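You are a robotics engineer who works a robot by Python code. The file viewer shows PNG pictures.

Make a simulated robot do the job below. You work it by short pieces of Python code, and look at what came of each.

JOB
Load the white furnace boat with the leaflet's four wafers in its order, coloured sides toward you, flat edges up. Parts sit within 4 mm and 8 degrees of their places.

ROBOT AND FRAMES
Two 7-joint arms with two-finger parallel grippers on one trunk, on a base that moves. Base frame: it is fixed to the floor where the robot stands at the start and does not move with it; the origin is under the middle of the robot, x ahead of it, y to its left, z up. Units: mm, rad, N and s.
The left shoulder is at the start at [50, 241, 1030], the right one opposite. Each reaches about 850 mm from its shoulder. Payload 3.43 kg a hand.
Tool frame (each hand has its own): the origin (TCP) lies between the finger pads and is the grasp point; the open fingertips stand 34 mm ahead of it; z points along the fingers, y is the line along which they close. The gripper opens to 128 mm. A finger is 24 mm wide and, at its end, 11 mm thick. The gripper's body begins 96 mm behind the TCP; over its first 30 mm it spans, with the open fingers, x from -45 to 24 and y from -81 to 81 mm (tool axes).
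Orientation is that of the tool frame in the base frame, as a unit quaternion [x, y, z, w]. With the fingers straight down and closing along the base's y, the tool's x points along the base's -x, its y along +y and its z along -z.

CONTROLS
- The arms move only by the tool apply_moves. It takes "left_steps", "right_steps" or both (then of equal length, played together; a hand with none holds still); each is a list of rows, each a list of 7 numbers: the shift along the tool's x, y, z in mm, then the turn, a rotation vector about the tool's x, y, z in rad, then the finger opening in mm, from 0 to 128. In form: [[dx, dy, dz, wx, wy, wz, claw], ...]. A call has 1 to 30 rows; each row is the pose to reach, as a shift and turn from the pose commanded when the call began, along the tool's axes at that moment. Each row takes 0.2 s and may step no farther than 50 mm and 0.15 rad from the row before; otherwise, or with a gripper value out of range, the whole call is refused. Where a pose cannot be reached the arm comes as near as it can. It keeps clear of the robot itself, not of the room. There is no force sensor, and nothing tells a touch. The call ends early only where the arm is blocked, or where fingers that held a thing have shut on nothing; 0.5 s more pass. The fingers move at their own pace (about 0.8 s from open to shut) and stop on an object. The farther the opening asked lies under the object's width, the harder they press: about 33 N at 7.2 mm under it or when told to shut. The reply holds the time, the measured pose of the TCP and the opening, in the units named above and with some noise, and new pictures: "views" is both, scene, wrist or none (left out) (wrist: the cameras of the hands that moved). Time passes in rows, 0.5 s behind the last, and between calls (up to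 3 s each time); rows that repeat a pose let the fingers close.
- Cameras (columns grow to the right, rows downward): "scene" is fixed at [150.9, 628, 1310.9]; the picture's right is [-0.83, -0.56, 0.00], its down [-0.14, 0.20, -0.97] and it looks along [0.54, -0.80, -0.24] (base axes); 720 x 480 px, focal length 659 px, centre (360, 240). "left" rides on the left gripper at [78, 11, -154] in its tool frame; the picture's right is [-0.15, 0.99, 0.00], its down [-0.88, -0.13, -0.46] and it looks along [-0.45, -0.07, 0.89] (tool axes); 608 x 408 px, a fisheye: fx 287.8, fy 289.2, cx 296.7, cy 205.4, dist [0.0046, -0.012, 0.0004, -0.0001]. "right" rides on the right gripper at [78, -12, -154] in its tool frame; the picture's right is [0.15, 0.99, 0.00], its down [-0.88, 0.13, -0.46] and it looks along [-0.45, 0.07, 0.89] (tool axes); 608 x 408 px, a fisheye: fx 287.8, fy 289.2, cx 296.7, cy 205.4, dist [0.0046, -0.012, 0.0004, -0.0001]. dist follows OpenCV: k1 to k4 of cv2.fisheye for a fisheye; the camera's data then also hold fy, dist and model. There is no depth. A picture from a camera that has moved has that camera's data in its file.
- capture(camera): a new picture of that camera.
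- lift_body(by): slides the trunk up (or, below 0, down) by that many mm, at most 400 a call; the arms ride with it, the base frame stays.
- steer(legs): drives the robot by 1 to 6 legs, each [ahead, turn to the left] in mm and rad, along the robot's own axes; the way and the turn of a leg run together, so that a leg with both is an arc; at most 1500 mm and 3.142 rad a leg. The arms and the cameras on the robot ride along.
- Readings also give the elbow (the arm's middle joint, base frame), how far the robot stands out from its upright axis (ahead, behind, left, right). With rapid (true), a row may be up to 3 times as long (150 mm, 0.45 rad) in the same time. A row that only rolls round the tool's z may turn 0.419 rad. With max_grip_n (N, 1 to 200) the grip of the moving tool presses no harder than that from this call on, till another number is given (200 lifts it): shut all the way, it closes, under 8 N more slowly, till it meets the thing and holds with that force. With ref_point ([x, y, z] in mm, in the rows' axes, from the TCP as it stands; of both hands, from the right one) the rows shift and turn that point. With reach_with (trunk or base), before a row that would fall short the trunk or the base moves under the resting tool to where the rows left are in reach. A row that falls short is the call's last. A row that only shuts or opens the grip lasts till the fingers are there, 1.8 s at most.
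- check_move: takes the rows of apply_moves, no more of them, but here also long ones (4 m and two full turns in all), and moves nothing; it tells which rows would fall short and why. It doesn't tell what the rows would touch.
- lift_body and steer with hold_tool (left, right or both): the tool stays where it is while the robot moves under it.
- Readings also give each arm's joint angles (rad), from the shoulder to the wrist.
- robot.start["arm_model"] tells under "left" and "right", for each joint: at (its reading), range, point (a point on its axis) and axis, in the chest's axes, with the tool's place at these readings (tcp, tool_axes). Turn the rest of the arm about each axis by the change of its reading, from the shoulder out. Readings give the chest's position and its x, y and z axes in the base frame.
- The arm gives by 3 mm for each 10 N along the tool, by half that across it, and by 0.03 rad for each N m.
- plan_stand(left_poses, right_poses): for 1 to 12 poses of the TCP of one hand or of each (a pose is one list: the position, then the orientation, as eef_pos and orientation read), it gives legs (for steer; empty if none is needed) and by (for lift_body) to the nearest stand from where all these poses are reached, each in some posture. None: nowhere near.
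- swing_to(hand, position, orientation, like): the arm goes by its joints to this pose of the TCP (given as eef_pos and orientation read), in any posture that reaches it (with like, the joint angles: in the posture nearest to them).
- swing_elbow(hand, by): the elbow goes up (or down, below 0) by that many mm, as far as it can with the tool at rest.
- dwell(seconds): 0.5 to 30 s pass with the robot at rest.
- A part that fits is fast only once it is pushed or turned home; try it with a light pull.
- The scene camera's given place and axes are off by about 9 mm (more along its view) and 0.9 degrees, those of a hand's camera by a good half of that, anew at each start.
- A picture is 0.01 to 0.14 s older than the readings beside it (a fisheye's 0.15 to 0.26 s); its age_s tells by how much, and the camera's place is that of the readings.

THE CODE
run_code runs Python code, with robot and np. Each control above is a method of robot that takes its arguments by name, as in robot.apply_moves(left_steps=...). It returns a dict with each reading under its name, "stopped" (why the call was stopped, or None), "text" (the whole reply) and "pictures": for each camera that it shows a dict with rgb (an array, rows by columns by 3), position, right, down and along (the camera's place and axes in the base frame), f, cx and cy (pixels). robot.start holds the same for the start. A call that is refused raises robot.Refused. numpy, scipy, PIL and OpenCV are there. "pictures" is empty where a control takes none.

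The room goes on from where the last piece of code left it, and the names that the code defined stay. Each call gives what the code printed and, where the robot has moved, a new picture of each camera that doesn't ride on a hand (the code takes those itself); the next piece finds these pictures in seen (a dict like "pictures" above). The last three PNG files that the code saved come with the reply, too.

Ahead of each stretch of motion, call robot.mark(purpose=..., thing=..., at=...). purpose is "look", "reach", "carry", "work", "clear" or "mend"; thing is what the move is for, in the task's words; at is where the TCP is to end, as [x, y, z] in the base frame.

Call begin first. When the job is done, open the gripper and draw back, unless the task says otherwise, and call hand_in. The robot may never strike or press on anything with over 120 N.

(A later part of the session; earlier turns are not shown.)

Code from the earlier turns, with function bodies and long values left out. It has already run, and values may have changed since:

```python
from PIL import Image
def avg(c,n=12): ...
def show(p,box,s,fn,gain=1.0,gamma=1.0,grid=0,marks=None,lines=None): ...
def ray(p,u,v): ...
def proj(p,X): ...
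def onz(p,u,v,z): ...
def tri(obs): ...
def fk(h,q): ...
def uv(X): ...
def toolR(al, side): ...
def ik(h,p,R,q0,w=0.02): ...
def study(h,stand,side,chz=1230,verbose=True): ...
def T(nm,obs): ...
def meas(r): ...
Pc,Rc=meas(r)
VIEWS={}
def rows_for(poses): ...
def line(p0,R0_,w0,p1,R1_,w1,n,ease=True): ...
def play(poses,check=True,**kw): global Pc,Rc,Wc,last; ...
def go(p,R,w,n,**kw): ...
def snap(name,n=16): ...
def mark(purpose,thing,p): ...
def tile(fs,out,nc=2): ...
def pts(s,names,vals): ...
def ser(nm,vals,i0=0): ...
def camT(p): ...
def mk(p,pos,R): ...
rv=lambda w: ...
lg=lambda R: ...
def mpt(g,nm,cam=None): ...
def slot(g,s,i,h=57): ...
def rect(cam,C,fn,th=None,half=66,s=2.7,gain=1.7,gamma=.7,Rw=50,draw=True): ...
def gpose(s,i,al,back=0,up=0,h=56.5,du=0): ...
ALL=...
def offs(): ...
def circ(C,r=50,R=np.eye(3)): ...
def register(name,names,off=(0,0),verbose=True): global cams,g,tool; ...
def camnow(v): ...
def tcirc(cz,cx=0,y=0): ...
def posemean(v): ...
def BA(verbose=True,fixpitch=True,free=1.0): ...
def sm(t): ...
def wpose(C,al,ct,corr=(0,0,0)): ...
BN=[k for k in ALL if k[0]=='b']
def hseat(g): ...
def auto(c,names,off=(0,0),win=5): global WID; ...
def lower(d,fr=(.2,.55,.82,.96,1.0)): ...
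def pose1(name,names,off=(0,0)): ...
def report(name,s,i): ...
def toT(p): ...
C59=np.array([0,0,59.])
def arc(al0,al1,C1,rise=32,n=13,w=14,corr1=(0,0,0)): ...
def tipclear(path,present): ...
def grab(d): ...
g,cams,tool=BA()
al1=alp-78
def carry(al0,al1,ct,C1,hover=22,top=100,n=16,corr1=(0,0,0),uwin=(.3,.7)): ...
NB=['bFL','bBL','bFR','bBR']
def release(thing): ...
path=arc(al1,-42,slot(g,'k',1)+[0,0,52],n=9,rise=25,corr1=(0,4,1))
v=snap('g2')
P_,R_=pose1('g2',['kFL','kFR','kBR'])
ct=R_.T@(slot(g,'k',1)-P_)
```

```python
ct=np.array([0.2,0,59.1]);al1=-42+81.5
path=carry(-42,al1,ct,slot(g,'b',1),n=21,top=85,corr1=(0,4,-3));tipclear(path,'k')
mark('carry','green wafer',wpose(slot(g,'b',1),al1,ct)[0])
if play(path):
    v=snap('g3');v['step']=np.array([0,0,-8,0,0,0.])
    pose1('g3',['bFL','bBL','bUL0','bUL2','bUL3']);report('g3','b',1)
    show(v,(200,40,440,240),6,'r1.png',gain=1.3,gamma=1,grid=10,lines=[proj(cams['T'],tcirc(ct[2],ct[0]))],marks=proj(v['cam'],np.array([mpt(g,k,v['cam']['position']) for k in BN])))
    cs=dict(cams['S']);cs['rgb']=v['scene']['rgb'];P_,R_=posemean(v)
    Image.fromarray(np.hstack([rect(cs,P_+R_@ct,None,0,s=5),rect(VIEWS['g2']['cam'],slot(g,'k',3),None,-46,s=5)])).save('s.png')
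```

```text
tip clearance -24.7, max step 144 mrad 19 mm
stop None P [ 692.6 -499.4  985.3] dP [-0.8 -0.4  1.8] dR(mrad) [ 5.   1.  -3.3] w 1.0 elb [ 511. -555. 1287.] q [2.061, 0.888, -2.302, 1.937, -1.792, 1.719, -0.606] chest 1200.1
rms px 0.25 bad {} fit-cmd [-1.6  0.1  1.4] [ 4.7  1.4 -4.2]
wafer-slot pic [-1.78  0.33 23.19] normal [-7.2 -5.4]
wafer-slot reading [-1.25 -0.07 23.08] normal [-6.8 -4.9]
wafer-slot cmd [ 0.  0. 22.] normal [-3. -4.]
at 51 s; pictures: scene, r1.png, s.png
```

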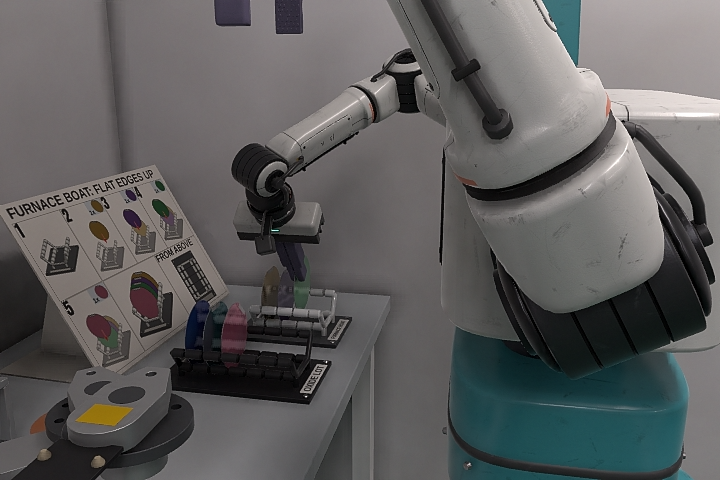

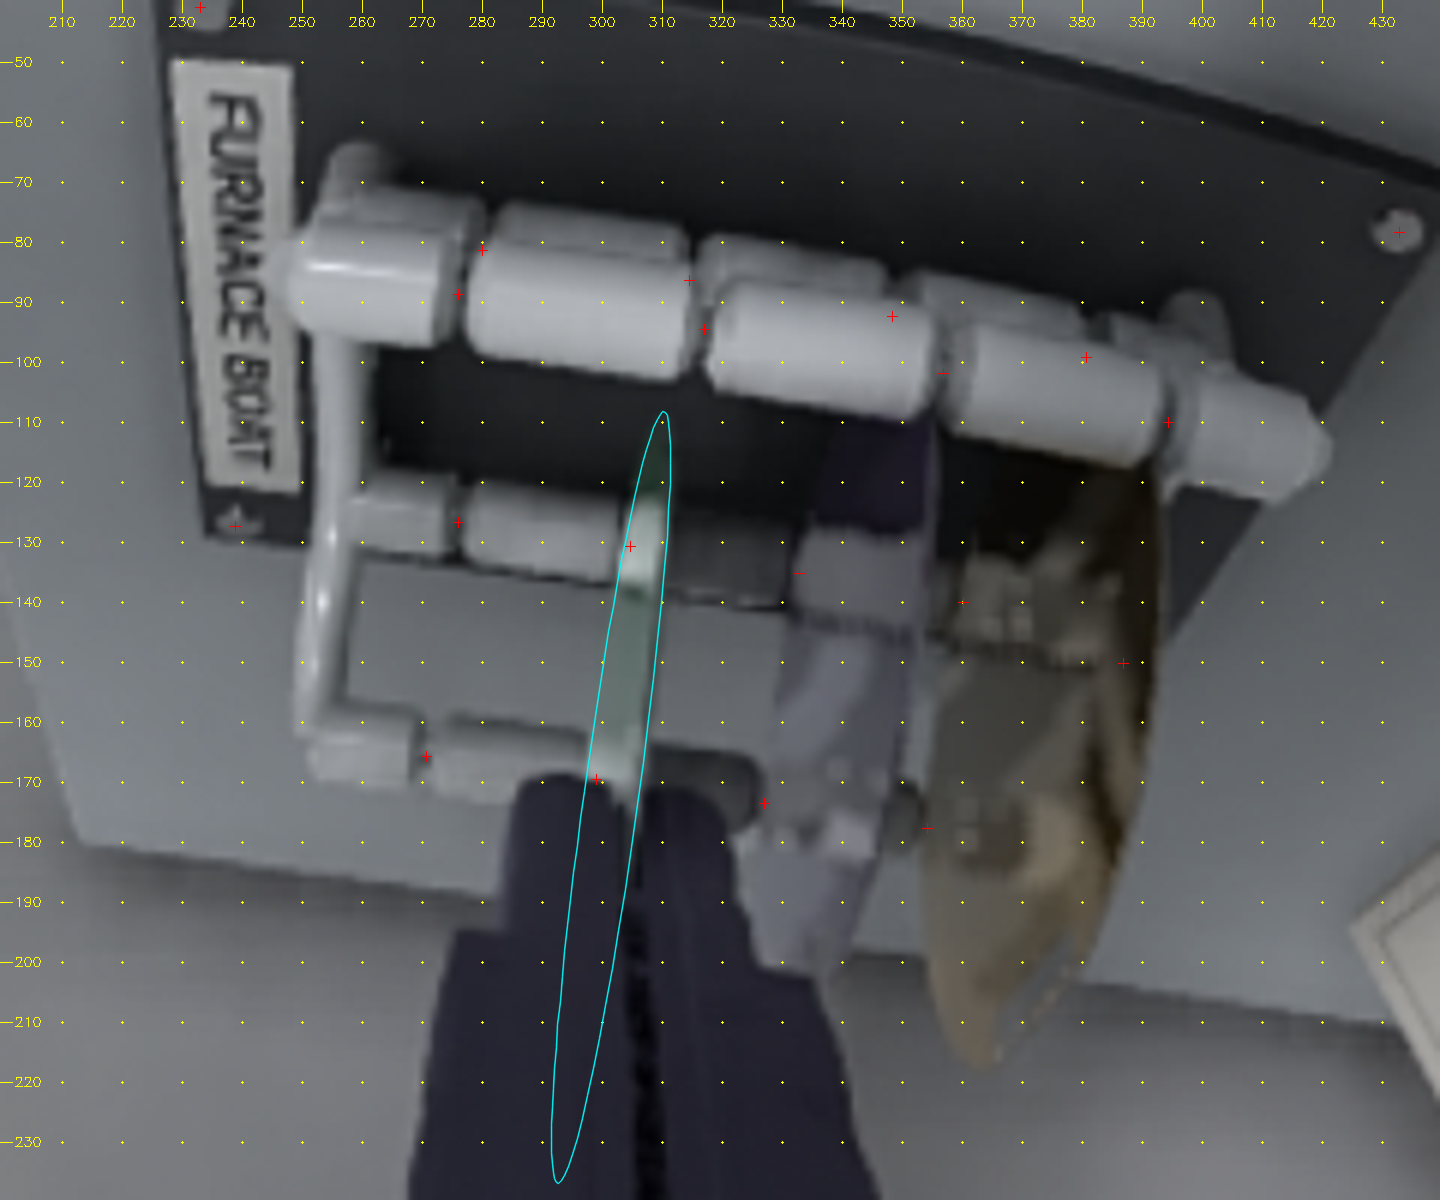

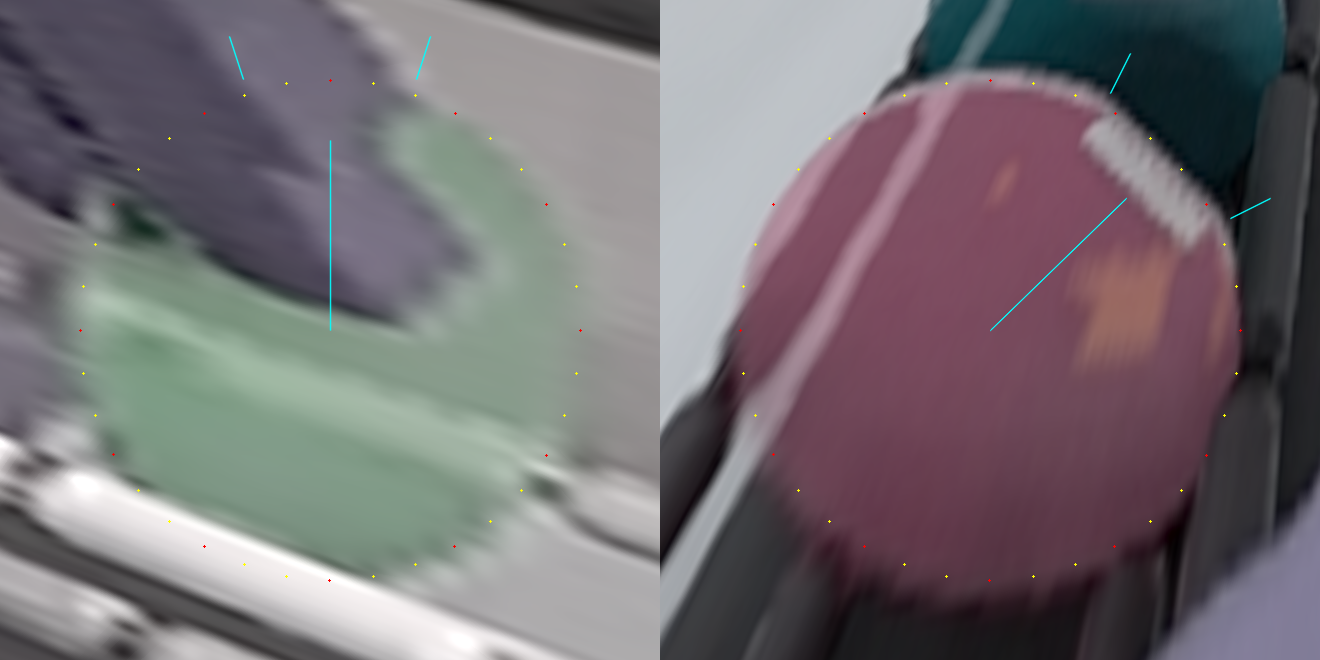

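```python
def lower(d,fr=(.2,.55,.82,.96,1.0)):
    d=np.array(d,float);return play([(Pc+d*[min(1,4*f_),min(1,4*f_),f_],Rc,0) for f_ in fr])
lower([1.3,-0.1,-22.8]);v=snap('g4');v['step']=np.array([0,0,-4,0,0,0.])
pose1('g4',['bFL','bBL','bUL0','bUL2','bUL3']);report('g4','b',1)
show(v,(200,50,460,260),5.5,'r1.png',gain=1.4,gamma=.9,grid=10,marks=list(v['obs'].values()))
```

```text
stop None P [ 694.  -499.5  961.4] dP [-0.6 -0.4  0.7] dR(mrad) [ 0.4 -3.5 -1.1] w 1.0 elb [ 513. -556. 1268.] q [1.967, 0.899, -2.26, 1.925, -1.852, 1.712, -0.583] chest 1199.7
rms px 0.62 bad {'bUL0': [-0.1, -1.8]} fit-cmd [-1.4  0.2  1.6] [ 2.3 -0.4 -1.7]
wafer-slot pic [-0.19  0.23  0.73] normal [-4.7 -3.6]
wafer-slot reading [ 0.37 -0.17  0.21] normal [-4.9 -1.7]
wafer-slot cmd [ 1.3 -0.1 -0.8] normal [-3. -4.]
at 52 s; pictures: scene, r1.png
```

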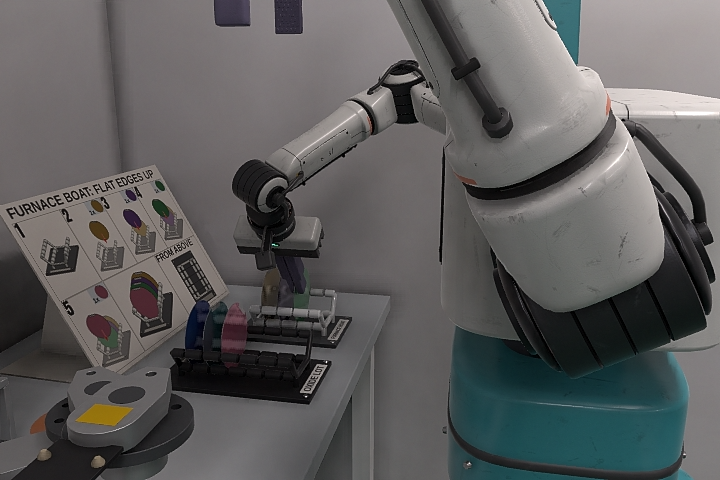

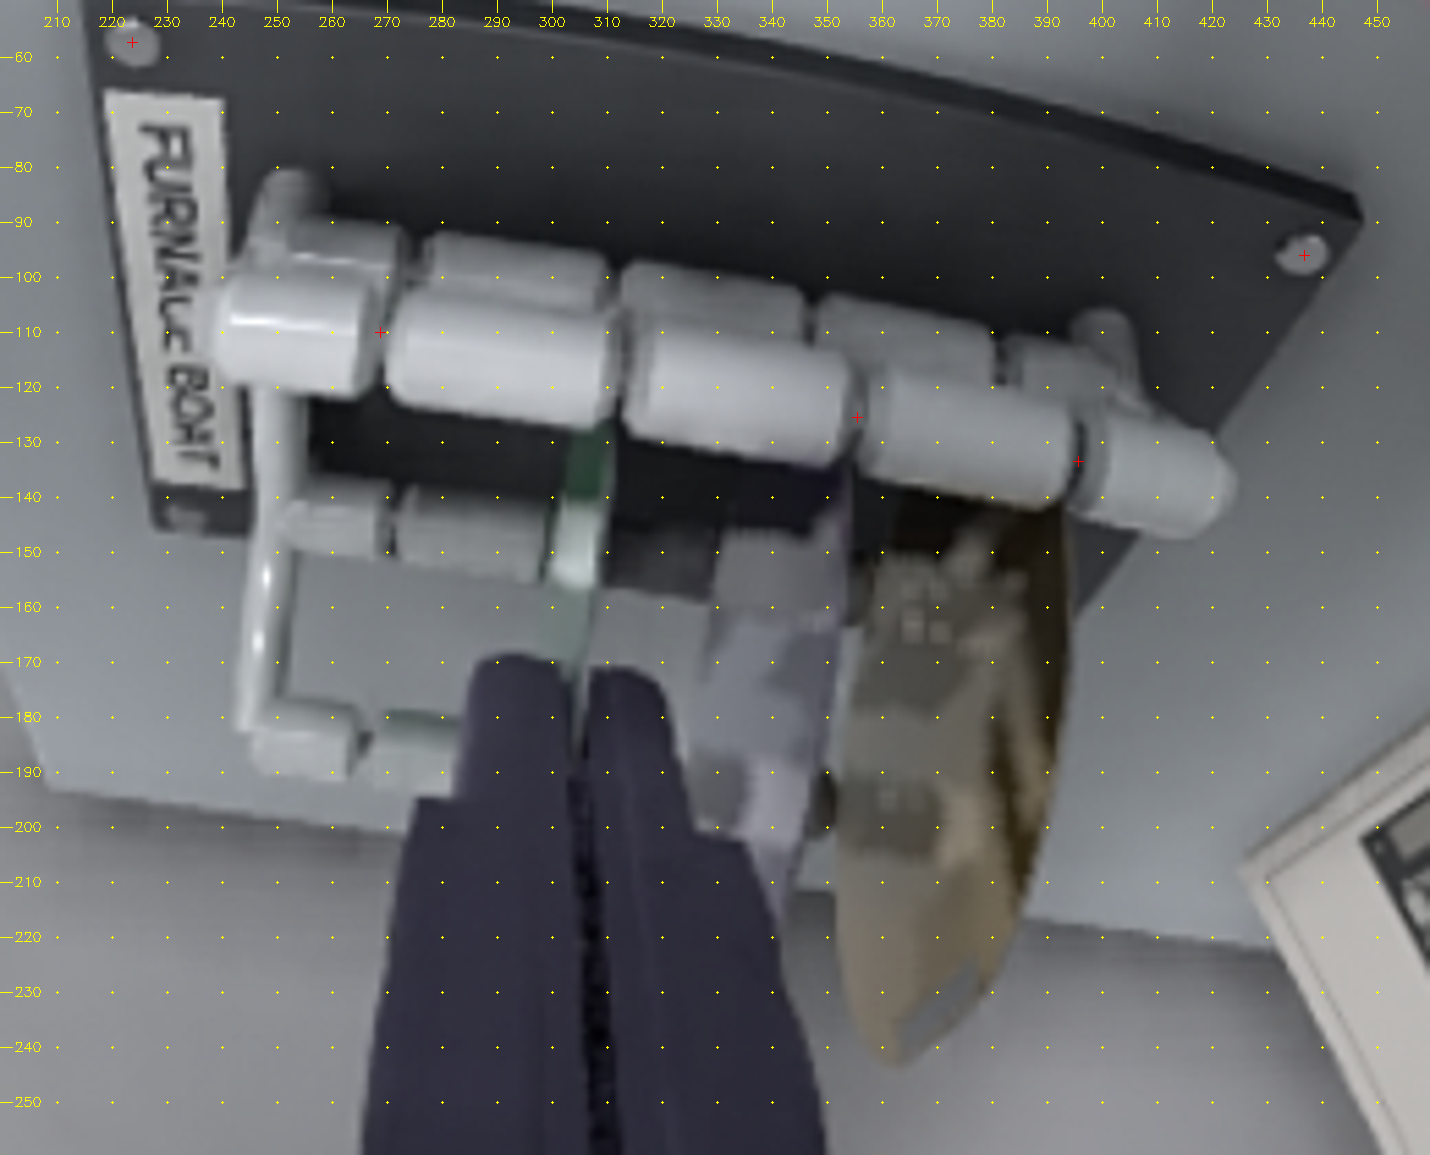

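```python
release('green wafer')
path=arc(al1,-23,slot(g,'k',3)+[0.5,0,48],n=11,rise=22,corr1=(0,3,0))
assert tipclear(path,'kb')>10
mark('reach','pink wafer',wpose(slot(g,'k',3),-23,C59)[0])
if play(path):
    v=snap('k1');v['step']=np.array([0,5,-10,0,0,0.]);ct=C59
    pose1('k1',['kFL','kFR','kBR']);report('k1','k',3)
    show(v,(160,70,440,290),5,'r1.png',gain=1.5,gamma=.8,grid=10,lines=[proj(v['cam'],circ(slot(g,'k',3)))],marks=list(v['obs'].values()))
    cs=dict(cams['S']);cs['rgb']=v['scene']['rgb']
    Image.fromarray(np.hstack([rect(cs,slot(g,'b',i),None,0,s=3.7) for i in (3,2,1)])).save('s.png')
```

```text
stop None P [ 693.8 -501.3 1017.2] dP [-0.8 -2.3  1.5] dR(mrad) [ 2.1 -4.7  0.5] w 13.7 elb [ 501. -565. 1286.] q [2.079, 0.93, -2.208, 1.943, -1.784, 1.813, -0.661] chest 1199.7
tip clearance 19.5, max step 136 mrad 26 mm
stop None P [ 742.  -368.4 1020.6] dP [-1.1  0.4  2.6] dR(mrad) [-6.7 -7.8 -1.4] w 13.7 elb [ 471. -591. 1244.] q [1.892, 1.1, -1.885, 1.635, -1.077, 1.344, -1.1] chest 1200.4
rms px 0.26 bad {} fit-cmd [-0.6  0.1  1.4] [-4.5 -7.3  0.4]
wafer-slot pic [ 0.29 -0.13 49.31] normal [0.4 4.3]
wafer-slot reading [-0.14 -0.16 49.44] normal [-1.2  3.4]
wafer-slot cmd [ 0.5  0.  48. ] normal [ 0. -3.]
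at 57 s; pictures: scene, r1.png, s.png
```

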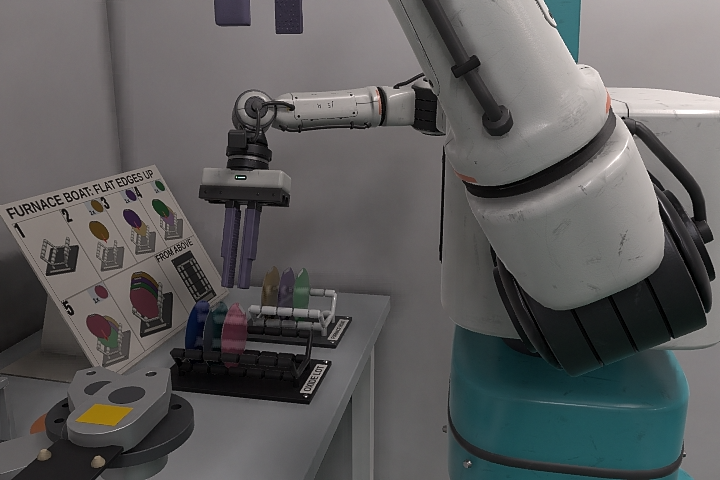

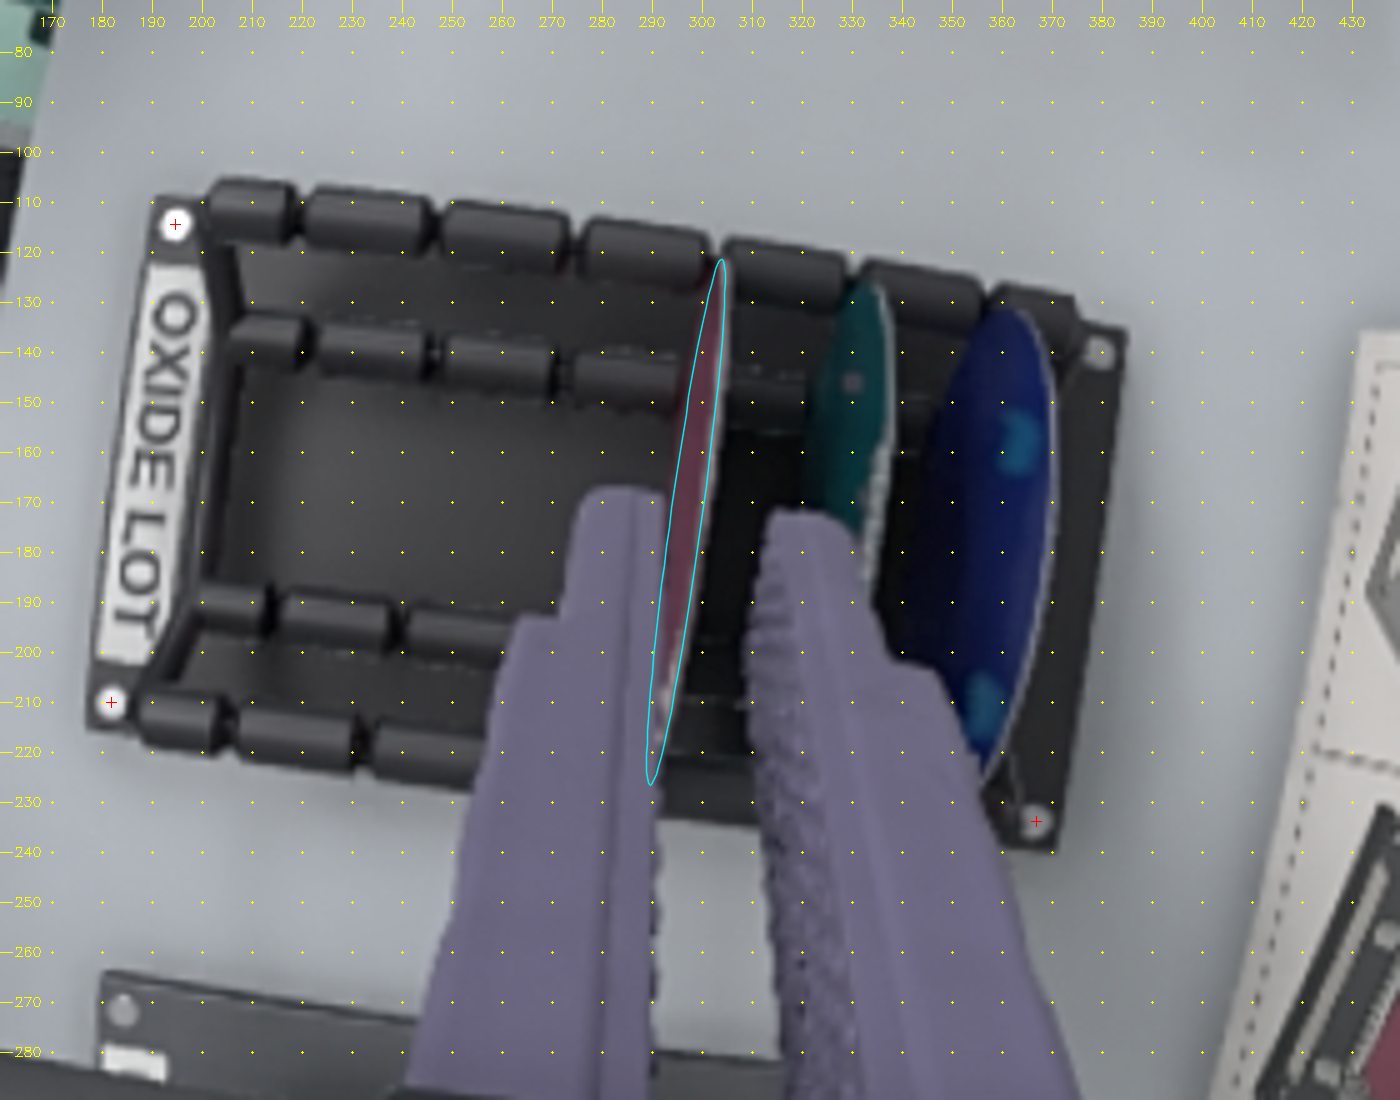

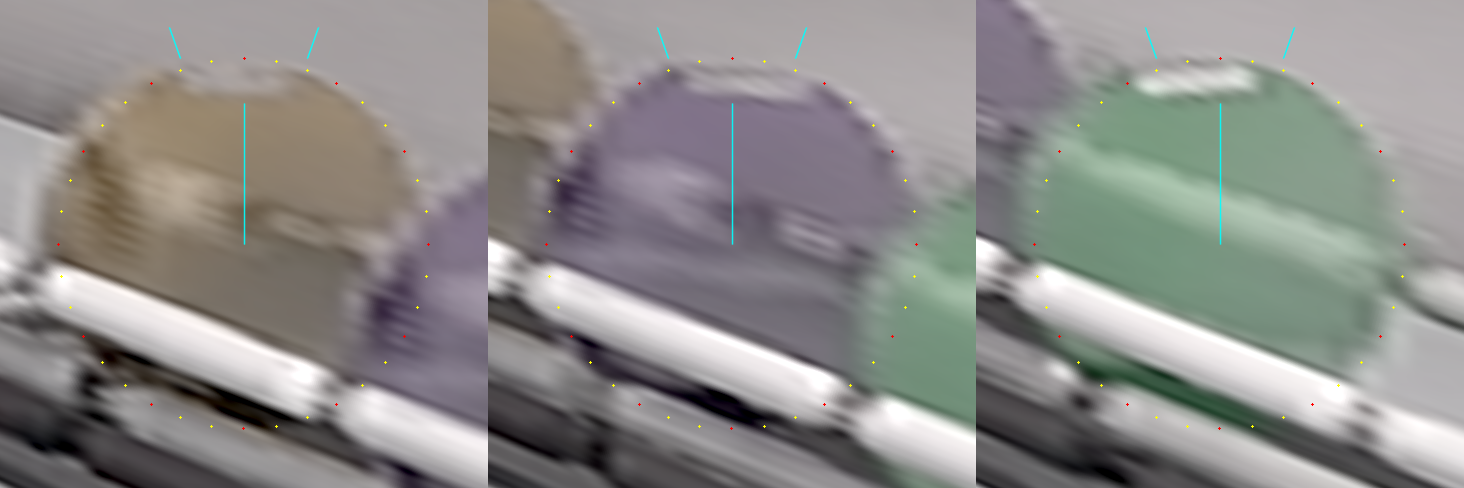

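```python
SS=avg('scene',30);cs=dict(cams['S']);cs['rgb']=SS['rgb']
def strip(C,th,r0=42.6,r1=47.3,hw=15.5,lean=0):
    t=np.radians(th);n=np.array([0,np.sin(t),np.cos(t)]);e=np.array([0,np.cos(t),-np.sin(t)])
    X=np.array([C+n*a+e*b for a,b in [(r0,-hw),(r0,hw),(r1,hw),(r1,-hw),(r0,-hw)]]);X[:,0]+=lean;return X
show(cs,(255,260,320,300),20,'t1.png',gain=1.8,gamma=1,grid=5)
show(cs,(255,260,320,300),20,'t2.png',gain=1.8,gamma=1,lines=[proj(cs,circ(slot(g,'b',i))) for i in (1,2,3)]+[proj(cs,strip(slot(g,'b',i),0)) for i in (1,2,3)])
tile(['t1.png','t2.png'],'s.png',1)
L3=avg('left',30);l3=toT(L3)
show(L3,(85,150,160,225),16,'l.png',gain=1.5,gamma=.8,grid=10)
G3=VIEWS['g3']
show(G3,(285,95,335,145),14,'t1.png',gain=3,gamma=.8,lines=[proj(cams['T'],tcirc(59.1,0.2))])
show(VIEWS['g2'],(285,95,335,145),14,'t2.png',gain=1.5,gamma=.8,lines=[proj(cams['T'],tcirc(59.1,0.2))])
tile(['t1.png','t2.png'],'r1.png',2)
Image.open('s.png').save('s.png');Image.open('l.png').save('l.png')
```

```text
at 57 s; pictures: r1.png, s.png, l.png
```

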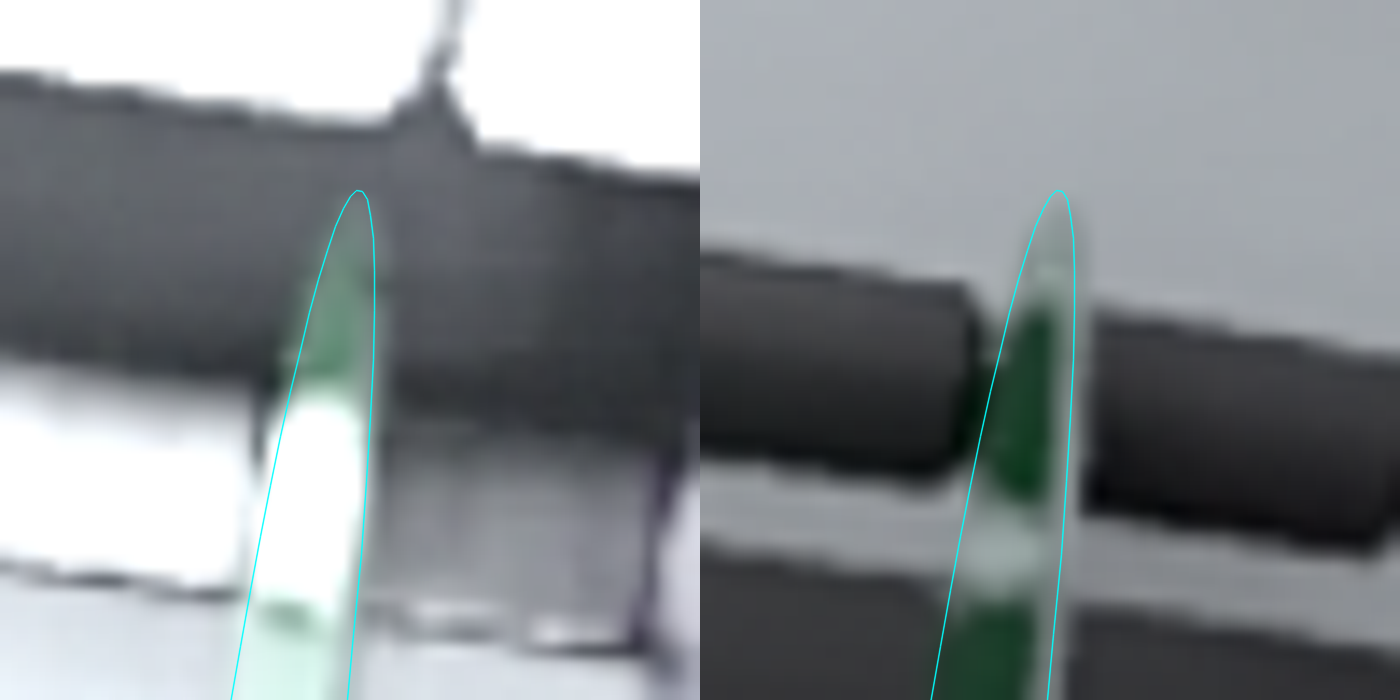

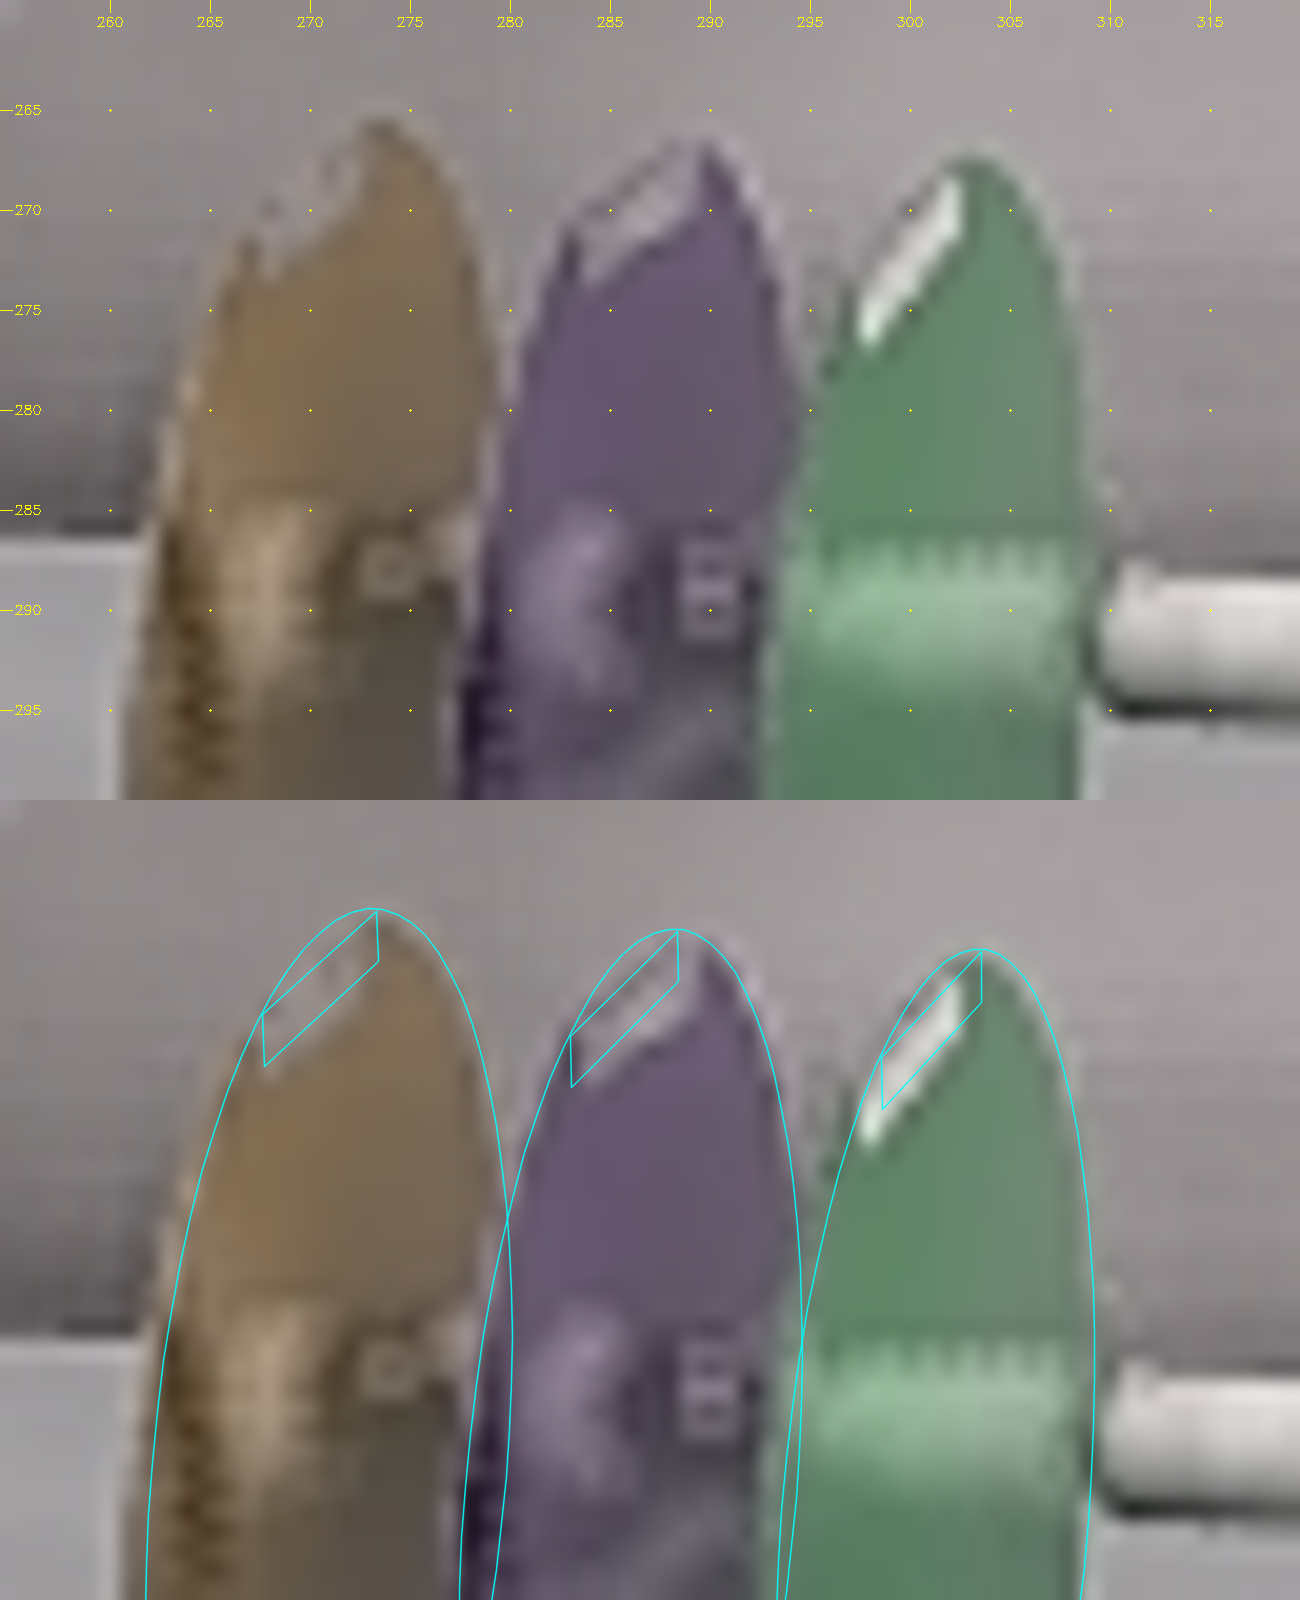

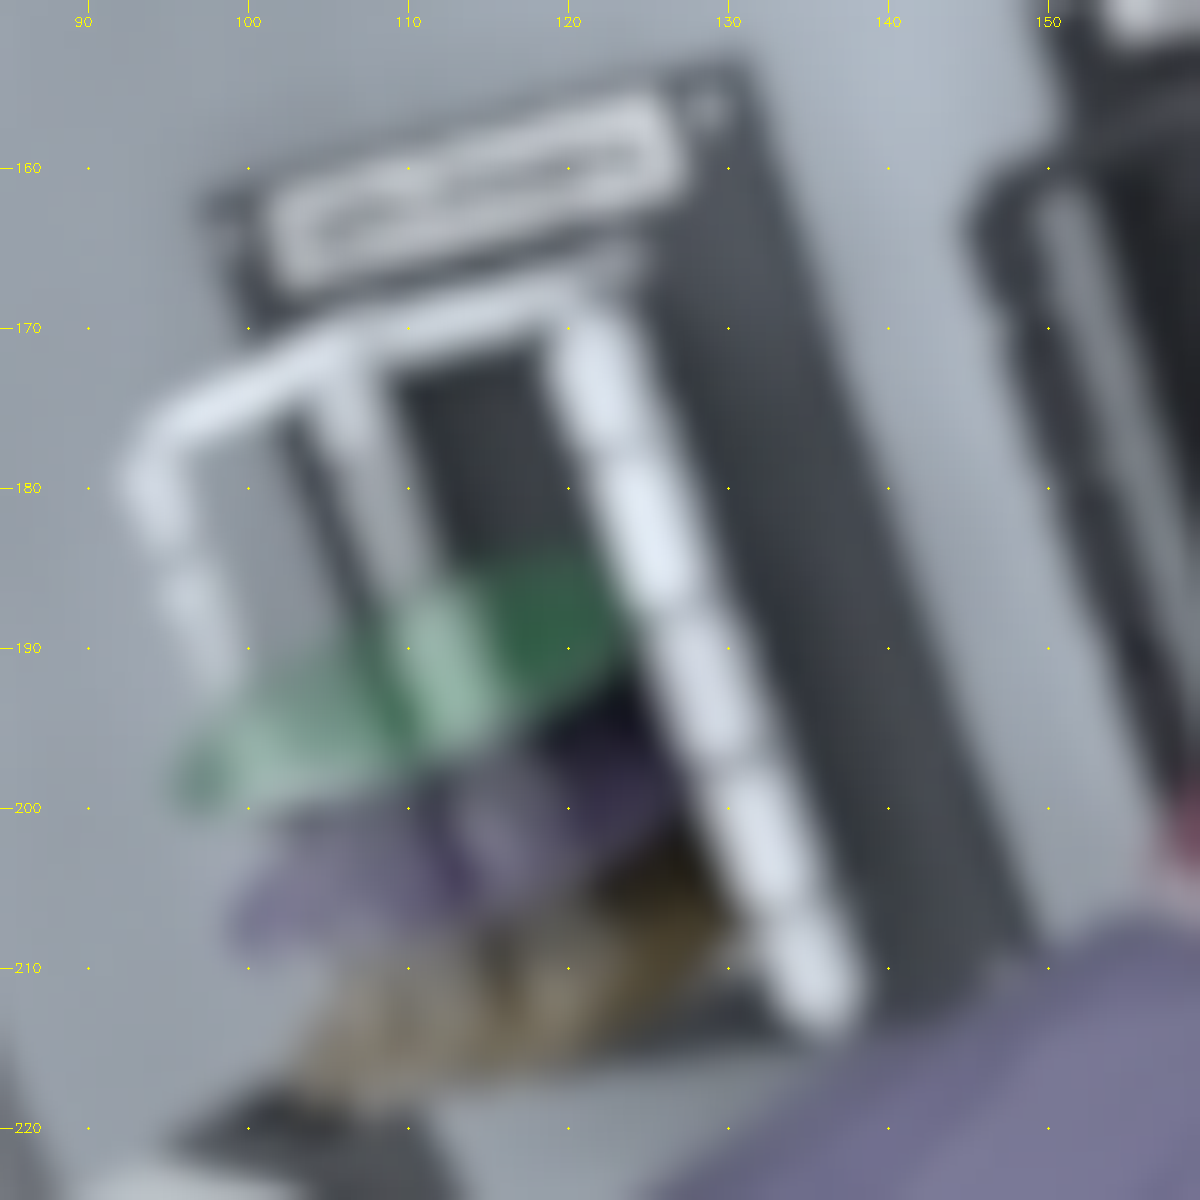

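```python
grab([0.1,0.1,-49.0]);v=snap('k2')
P_,R_=pose1('k2',['kFL','kFR','kBR','kBL']);report('k2','k',3)
ct=R_.T@(slot(g,'k',3)-P_);print('ct',ct)
show(v,(150,60,450,300),5,'r1.png',gain=1.5,gamma=.8,grid=10,lines=[proj(v['cam'],circ(slot(g,'k',3)))],marks=proj(v['cam'],np.array([mpt(g,k,v['cam']['position']) for k in ALL if k[0]=='k'])))
ct[1]=0;al1=-23+46
path=carry(-23,al1,ct,slot(g,'b',0)+[1,0,0],n=18,top=92,corr1=(0,2,-1),uwin=(.02,.6));tipclear(path,'k')
print(np.array([[*(p+R@ct),np.linalg.norm((p+R@ct-slot(g,'b',0))[1:])] for p,R,w in path]).round())
```

```text
stop None P [ 741.7 -369.8  968.7] dP [-1.4 -1.1 -0.3] dR(mrad) [ 0.5 -1.   1.7] w 0.7 elb [ 474. -588. 1233.] q [1.831, 1.094, -1.958, 1.635, -1.091, 1.227, -1.148] chest 1199.5
rms px 0.33 bad {} fit-cmd [-0.9 -0.6 -0.7] [ 1.1 -2.   1.5]
wafer-slot pic [-0.2  -0.47 -1.72] normal [ 1.5 -1. ]
wafer-slot reading [-0.51 -0.52 -1.1 ] normal [ 0.9 -1.6]
wafer-slot cmd [ 0.6  0.1 -1. ] normal [ 0. -3.]
ct [ 1.103  0.203 57.6  ]
tip clearance -24.4, max step 92 mrad 27 mm
[[ 743. -345.  918.  191.]
 [ 743. -345.  924.  191.]
 [ 743. -345.  934.  192.]
 [ 743. -345.  950.  194.]
 [ 743. -345.  970.  198.]
 [ 741. -359.  988.  191.]
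 [ 728. -380.  999.  177.]
 [ 708. -401. 1004.  162.]
 [ 686. -423. 1007.  146.]
 [ 669. -448. 1008.  128.]
 [ 666. -476. 1005.  107.]
 [ 666. -503.  998.   89.]
 [ 666. -524.  987.   72.]
 [ 666. -536.  971.   55.]
 [ 666. -536.  956.   40.]
 [ 666. -536.  945.   30.]
 [ 666. -536.  939.   24.]
 [ 666. -536.  938.   22.]]
at 63 s; pictures: scene, r1.png
```

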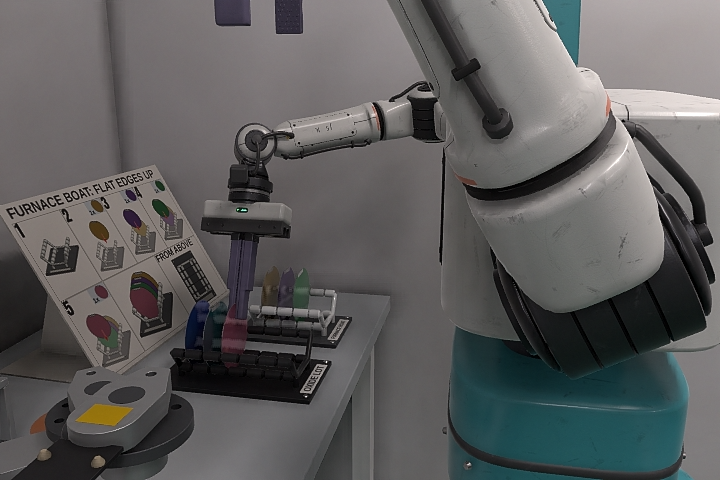

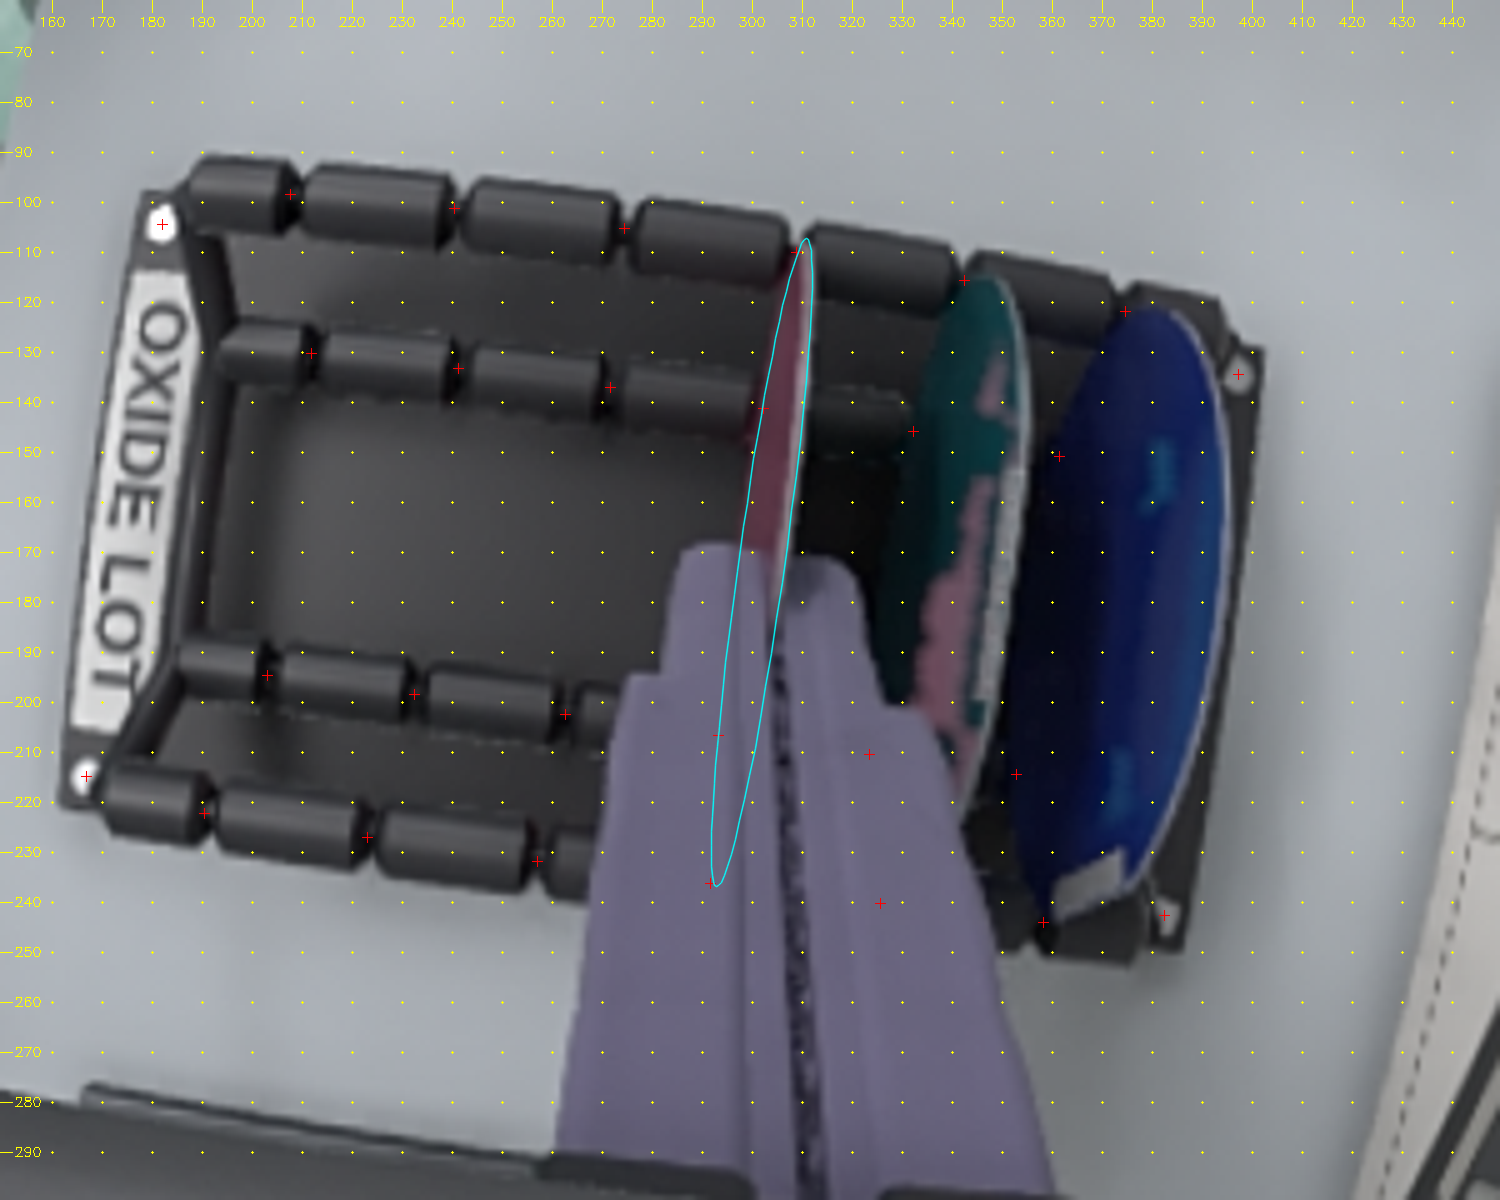

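```python
ct=np.array([0.9,0,57.9]);al1=22.5
path=carry(-23,al1,ct,slot(g,'b',0)+[1,0,0],n=18,top=92,corr1=(0,2,-1),uwin=(.02,.6))
mark('carry','pink wafer',wpose(slot(g,'b',0),al1,ct)[0])
if play(path):
    v=snap('k3');v['step']=np.array([0,0,-8,0,0,0.])
    pose1('k3',['bFL','bBL','bFR','bUL1','bUL2','bUL3']);report('k3','b',0)
    show(v,(240,40,480,240),6,'r1.png',gain=1.3,gamma=1,grid=10,lines=[proj(cams['T'],tcirc(ct[2],ct[0]))],marks=proj(v['cam'],np.array([mpt(g,k,v['cam']['position']) for k in BN])))
    cs=dict(cams['S']);cs['rgb']=v['scene']['rgb'];P_,R_=posemean(v)
    Image.fromarray(np.vstack([np.hstack([rect(cs,P_+R_@ct,None,0,s=4.5),rect(v['cam'],slot(g,'b',1),None,0,s=4.5)]),np.hstack([rect(v['cam'],slot(g,'b',i),None,0,s=4.5) for i in (2,3)])])).save('s.png')
```

```text
stop None P [ 664.5 -515.7  992.7] dP [-1.7 -0.7  1.1] dR(mrad) [ 0.9  1.9 -1.9] w 0.7 elb [ 432. -606. 1251.] q [2.079, 1.218, -2.131, 2.002, -1.74, 1.696, -0.834] chest 1199.7
rms px 0.28 bad {} fit-cmd [-1.6 -0.4  3.2] [ 0.8  1.9 -2.1]
wafer-slot pic [-0.78 -0.33 25.21] normal [-3.1 -3.9]
wafer-slot reading [-0.62 -0.24 22.75] normal [-2.4 -3.2]
wafer-slot cmd [ 1.  0. 22.] normal [-1. -2.]
at 67 s; pictures: scene, r1.png, s.png
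```

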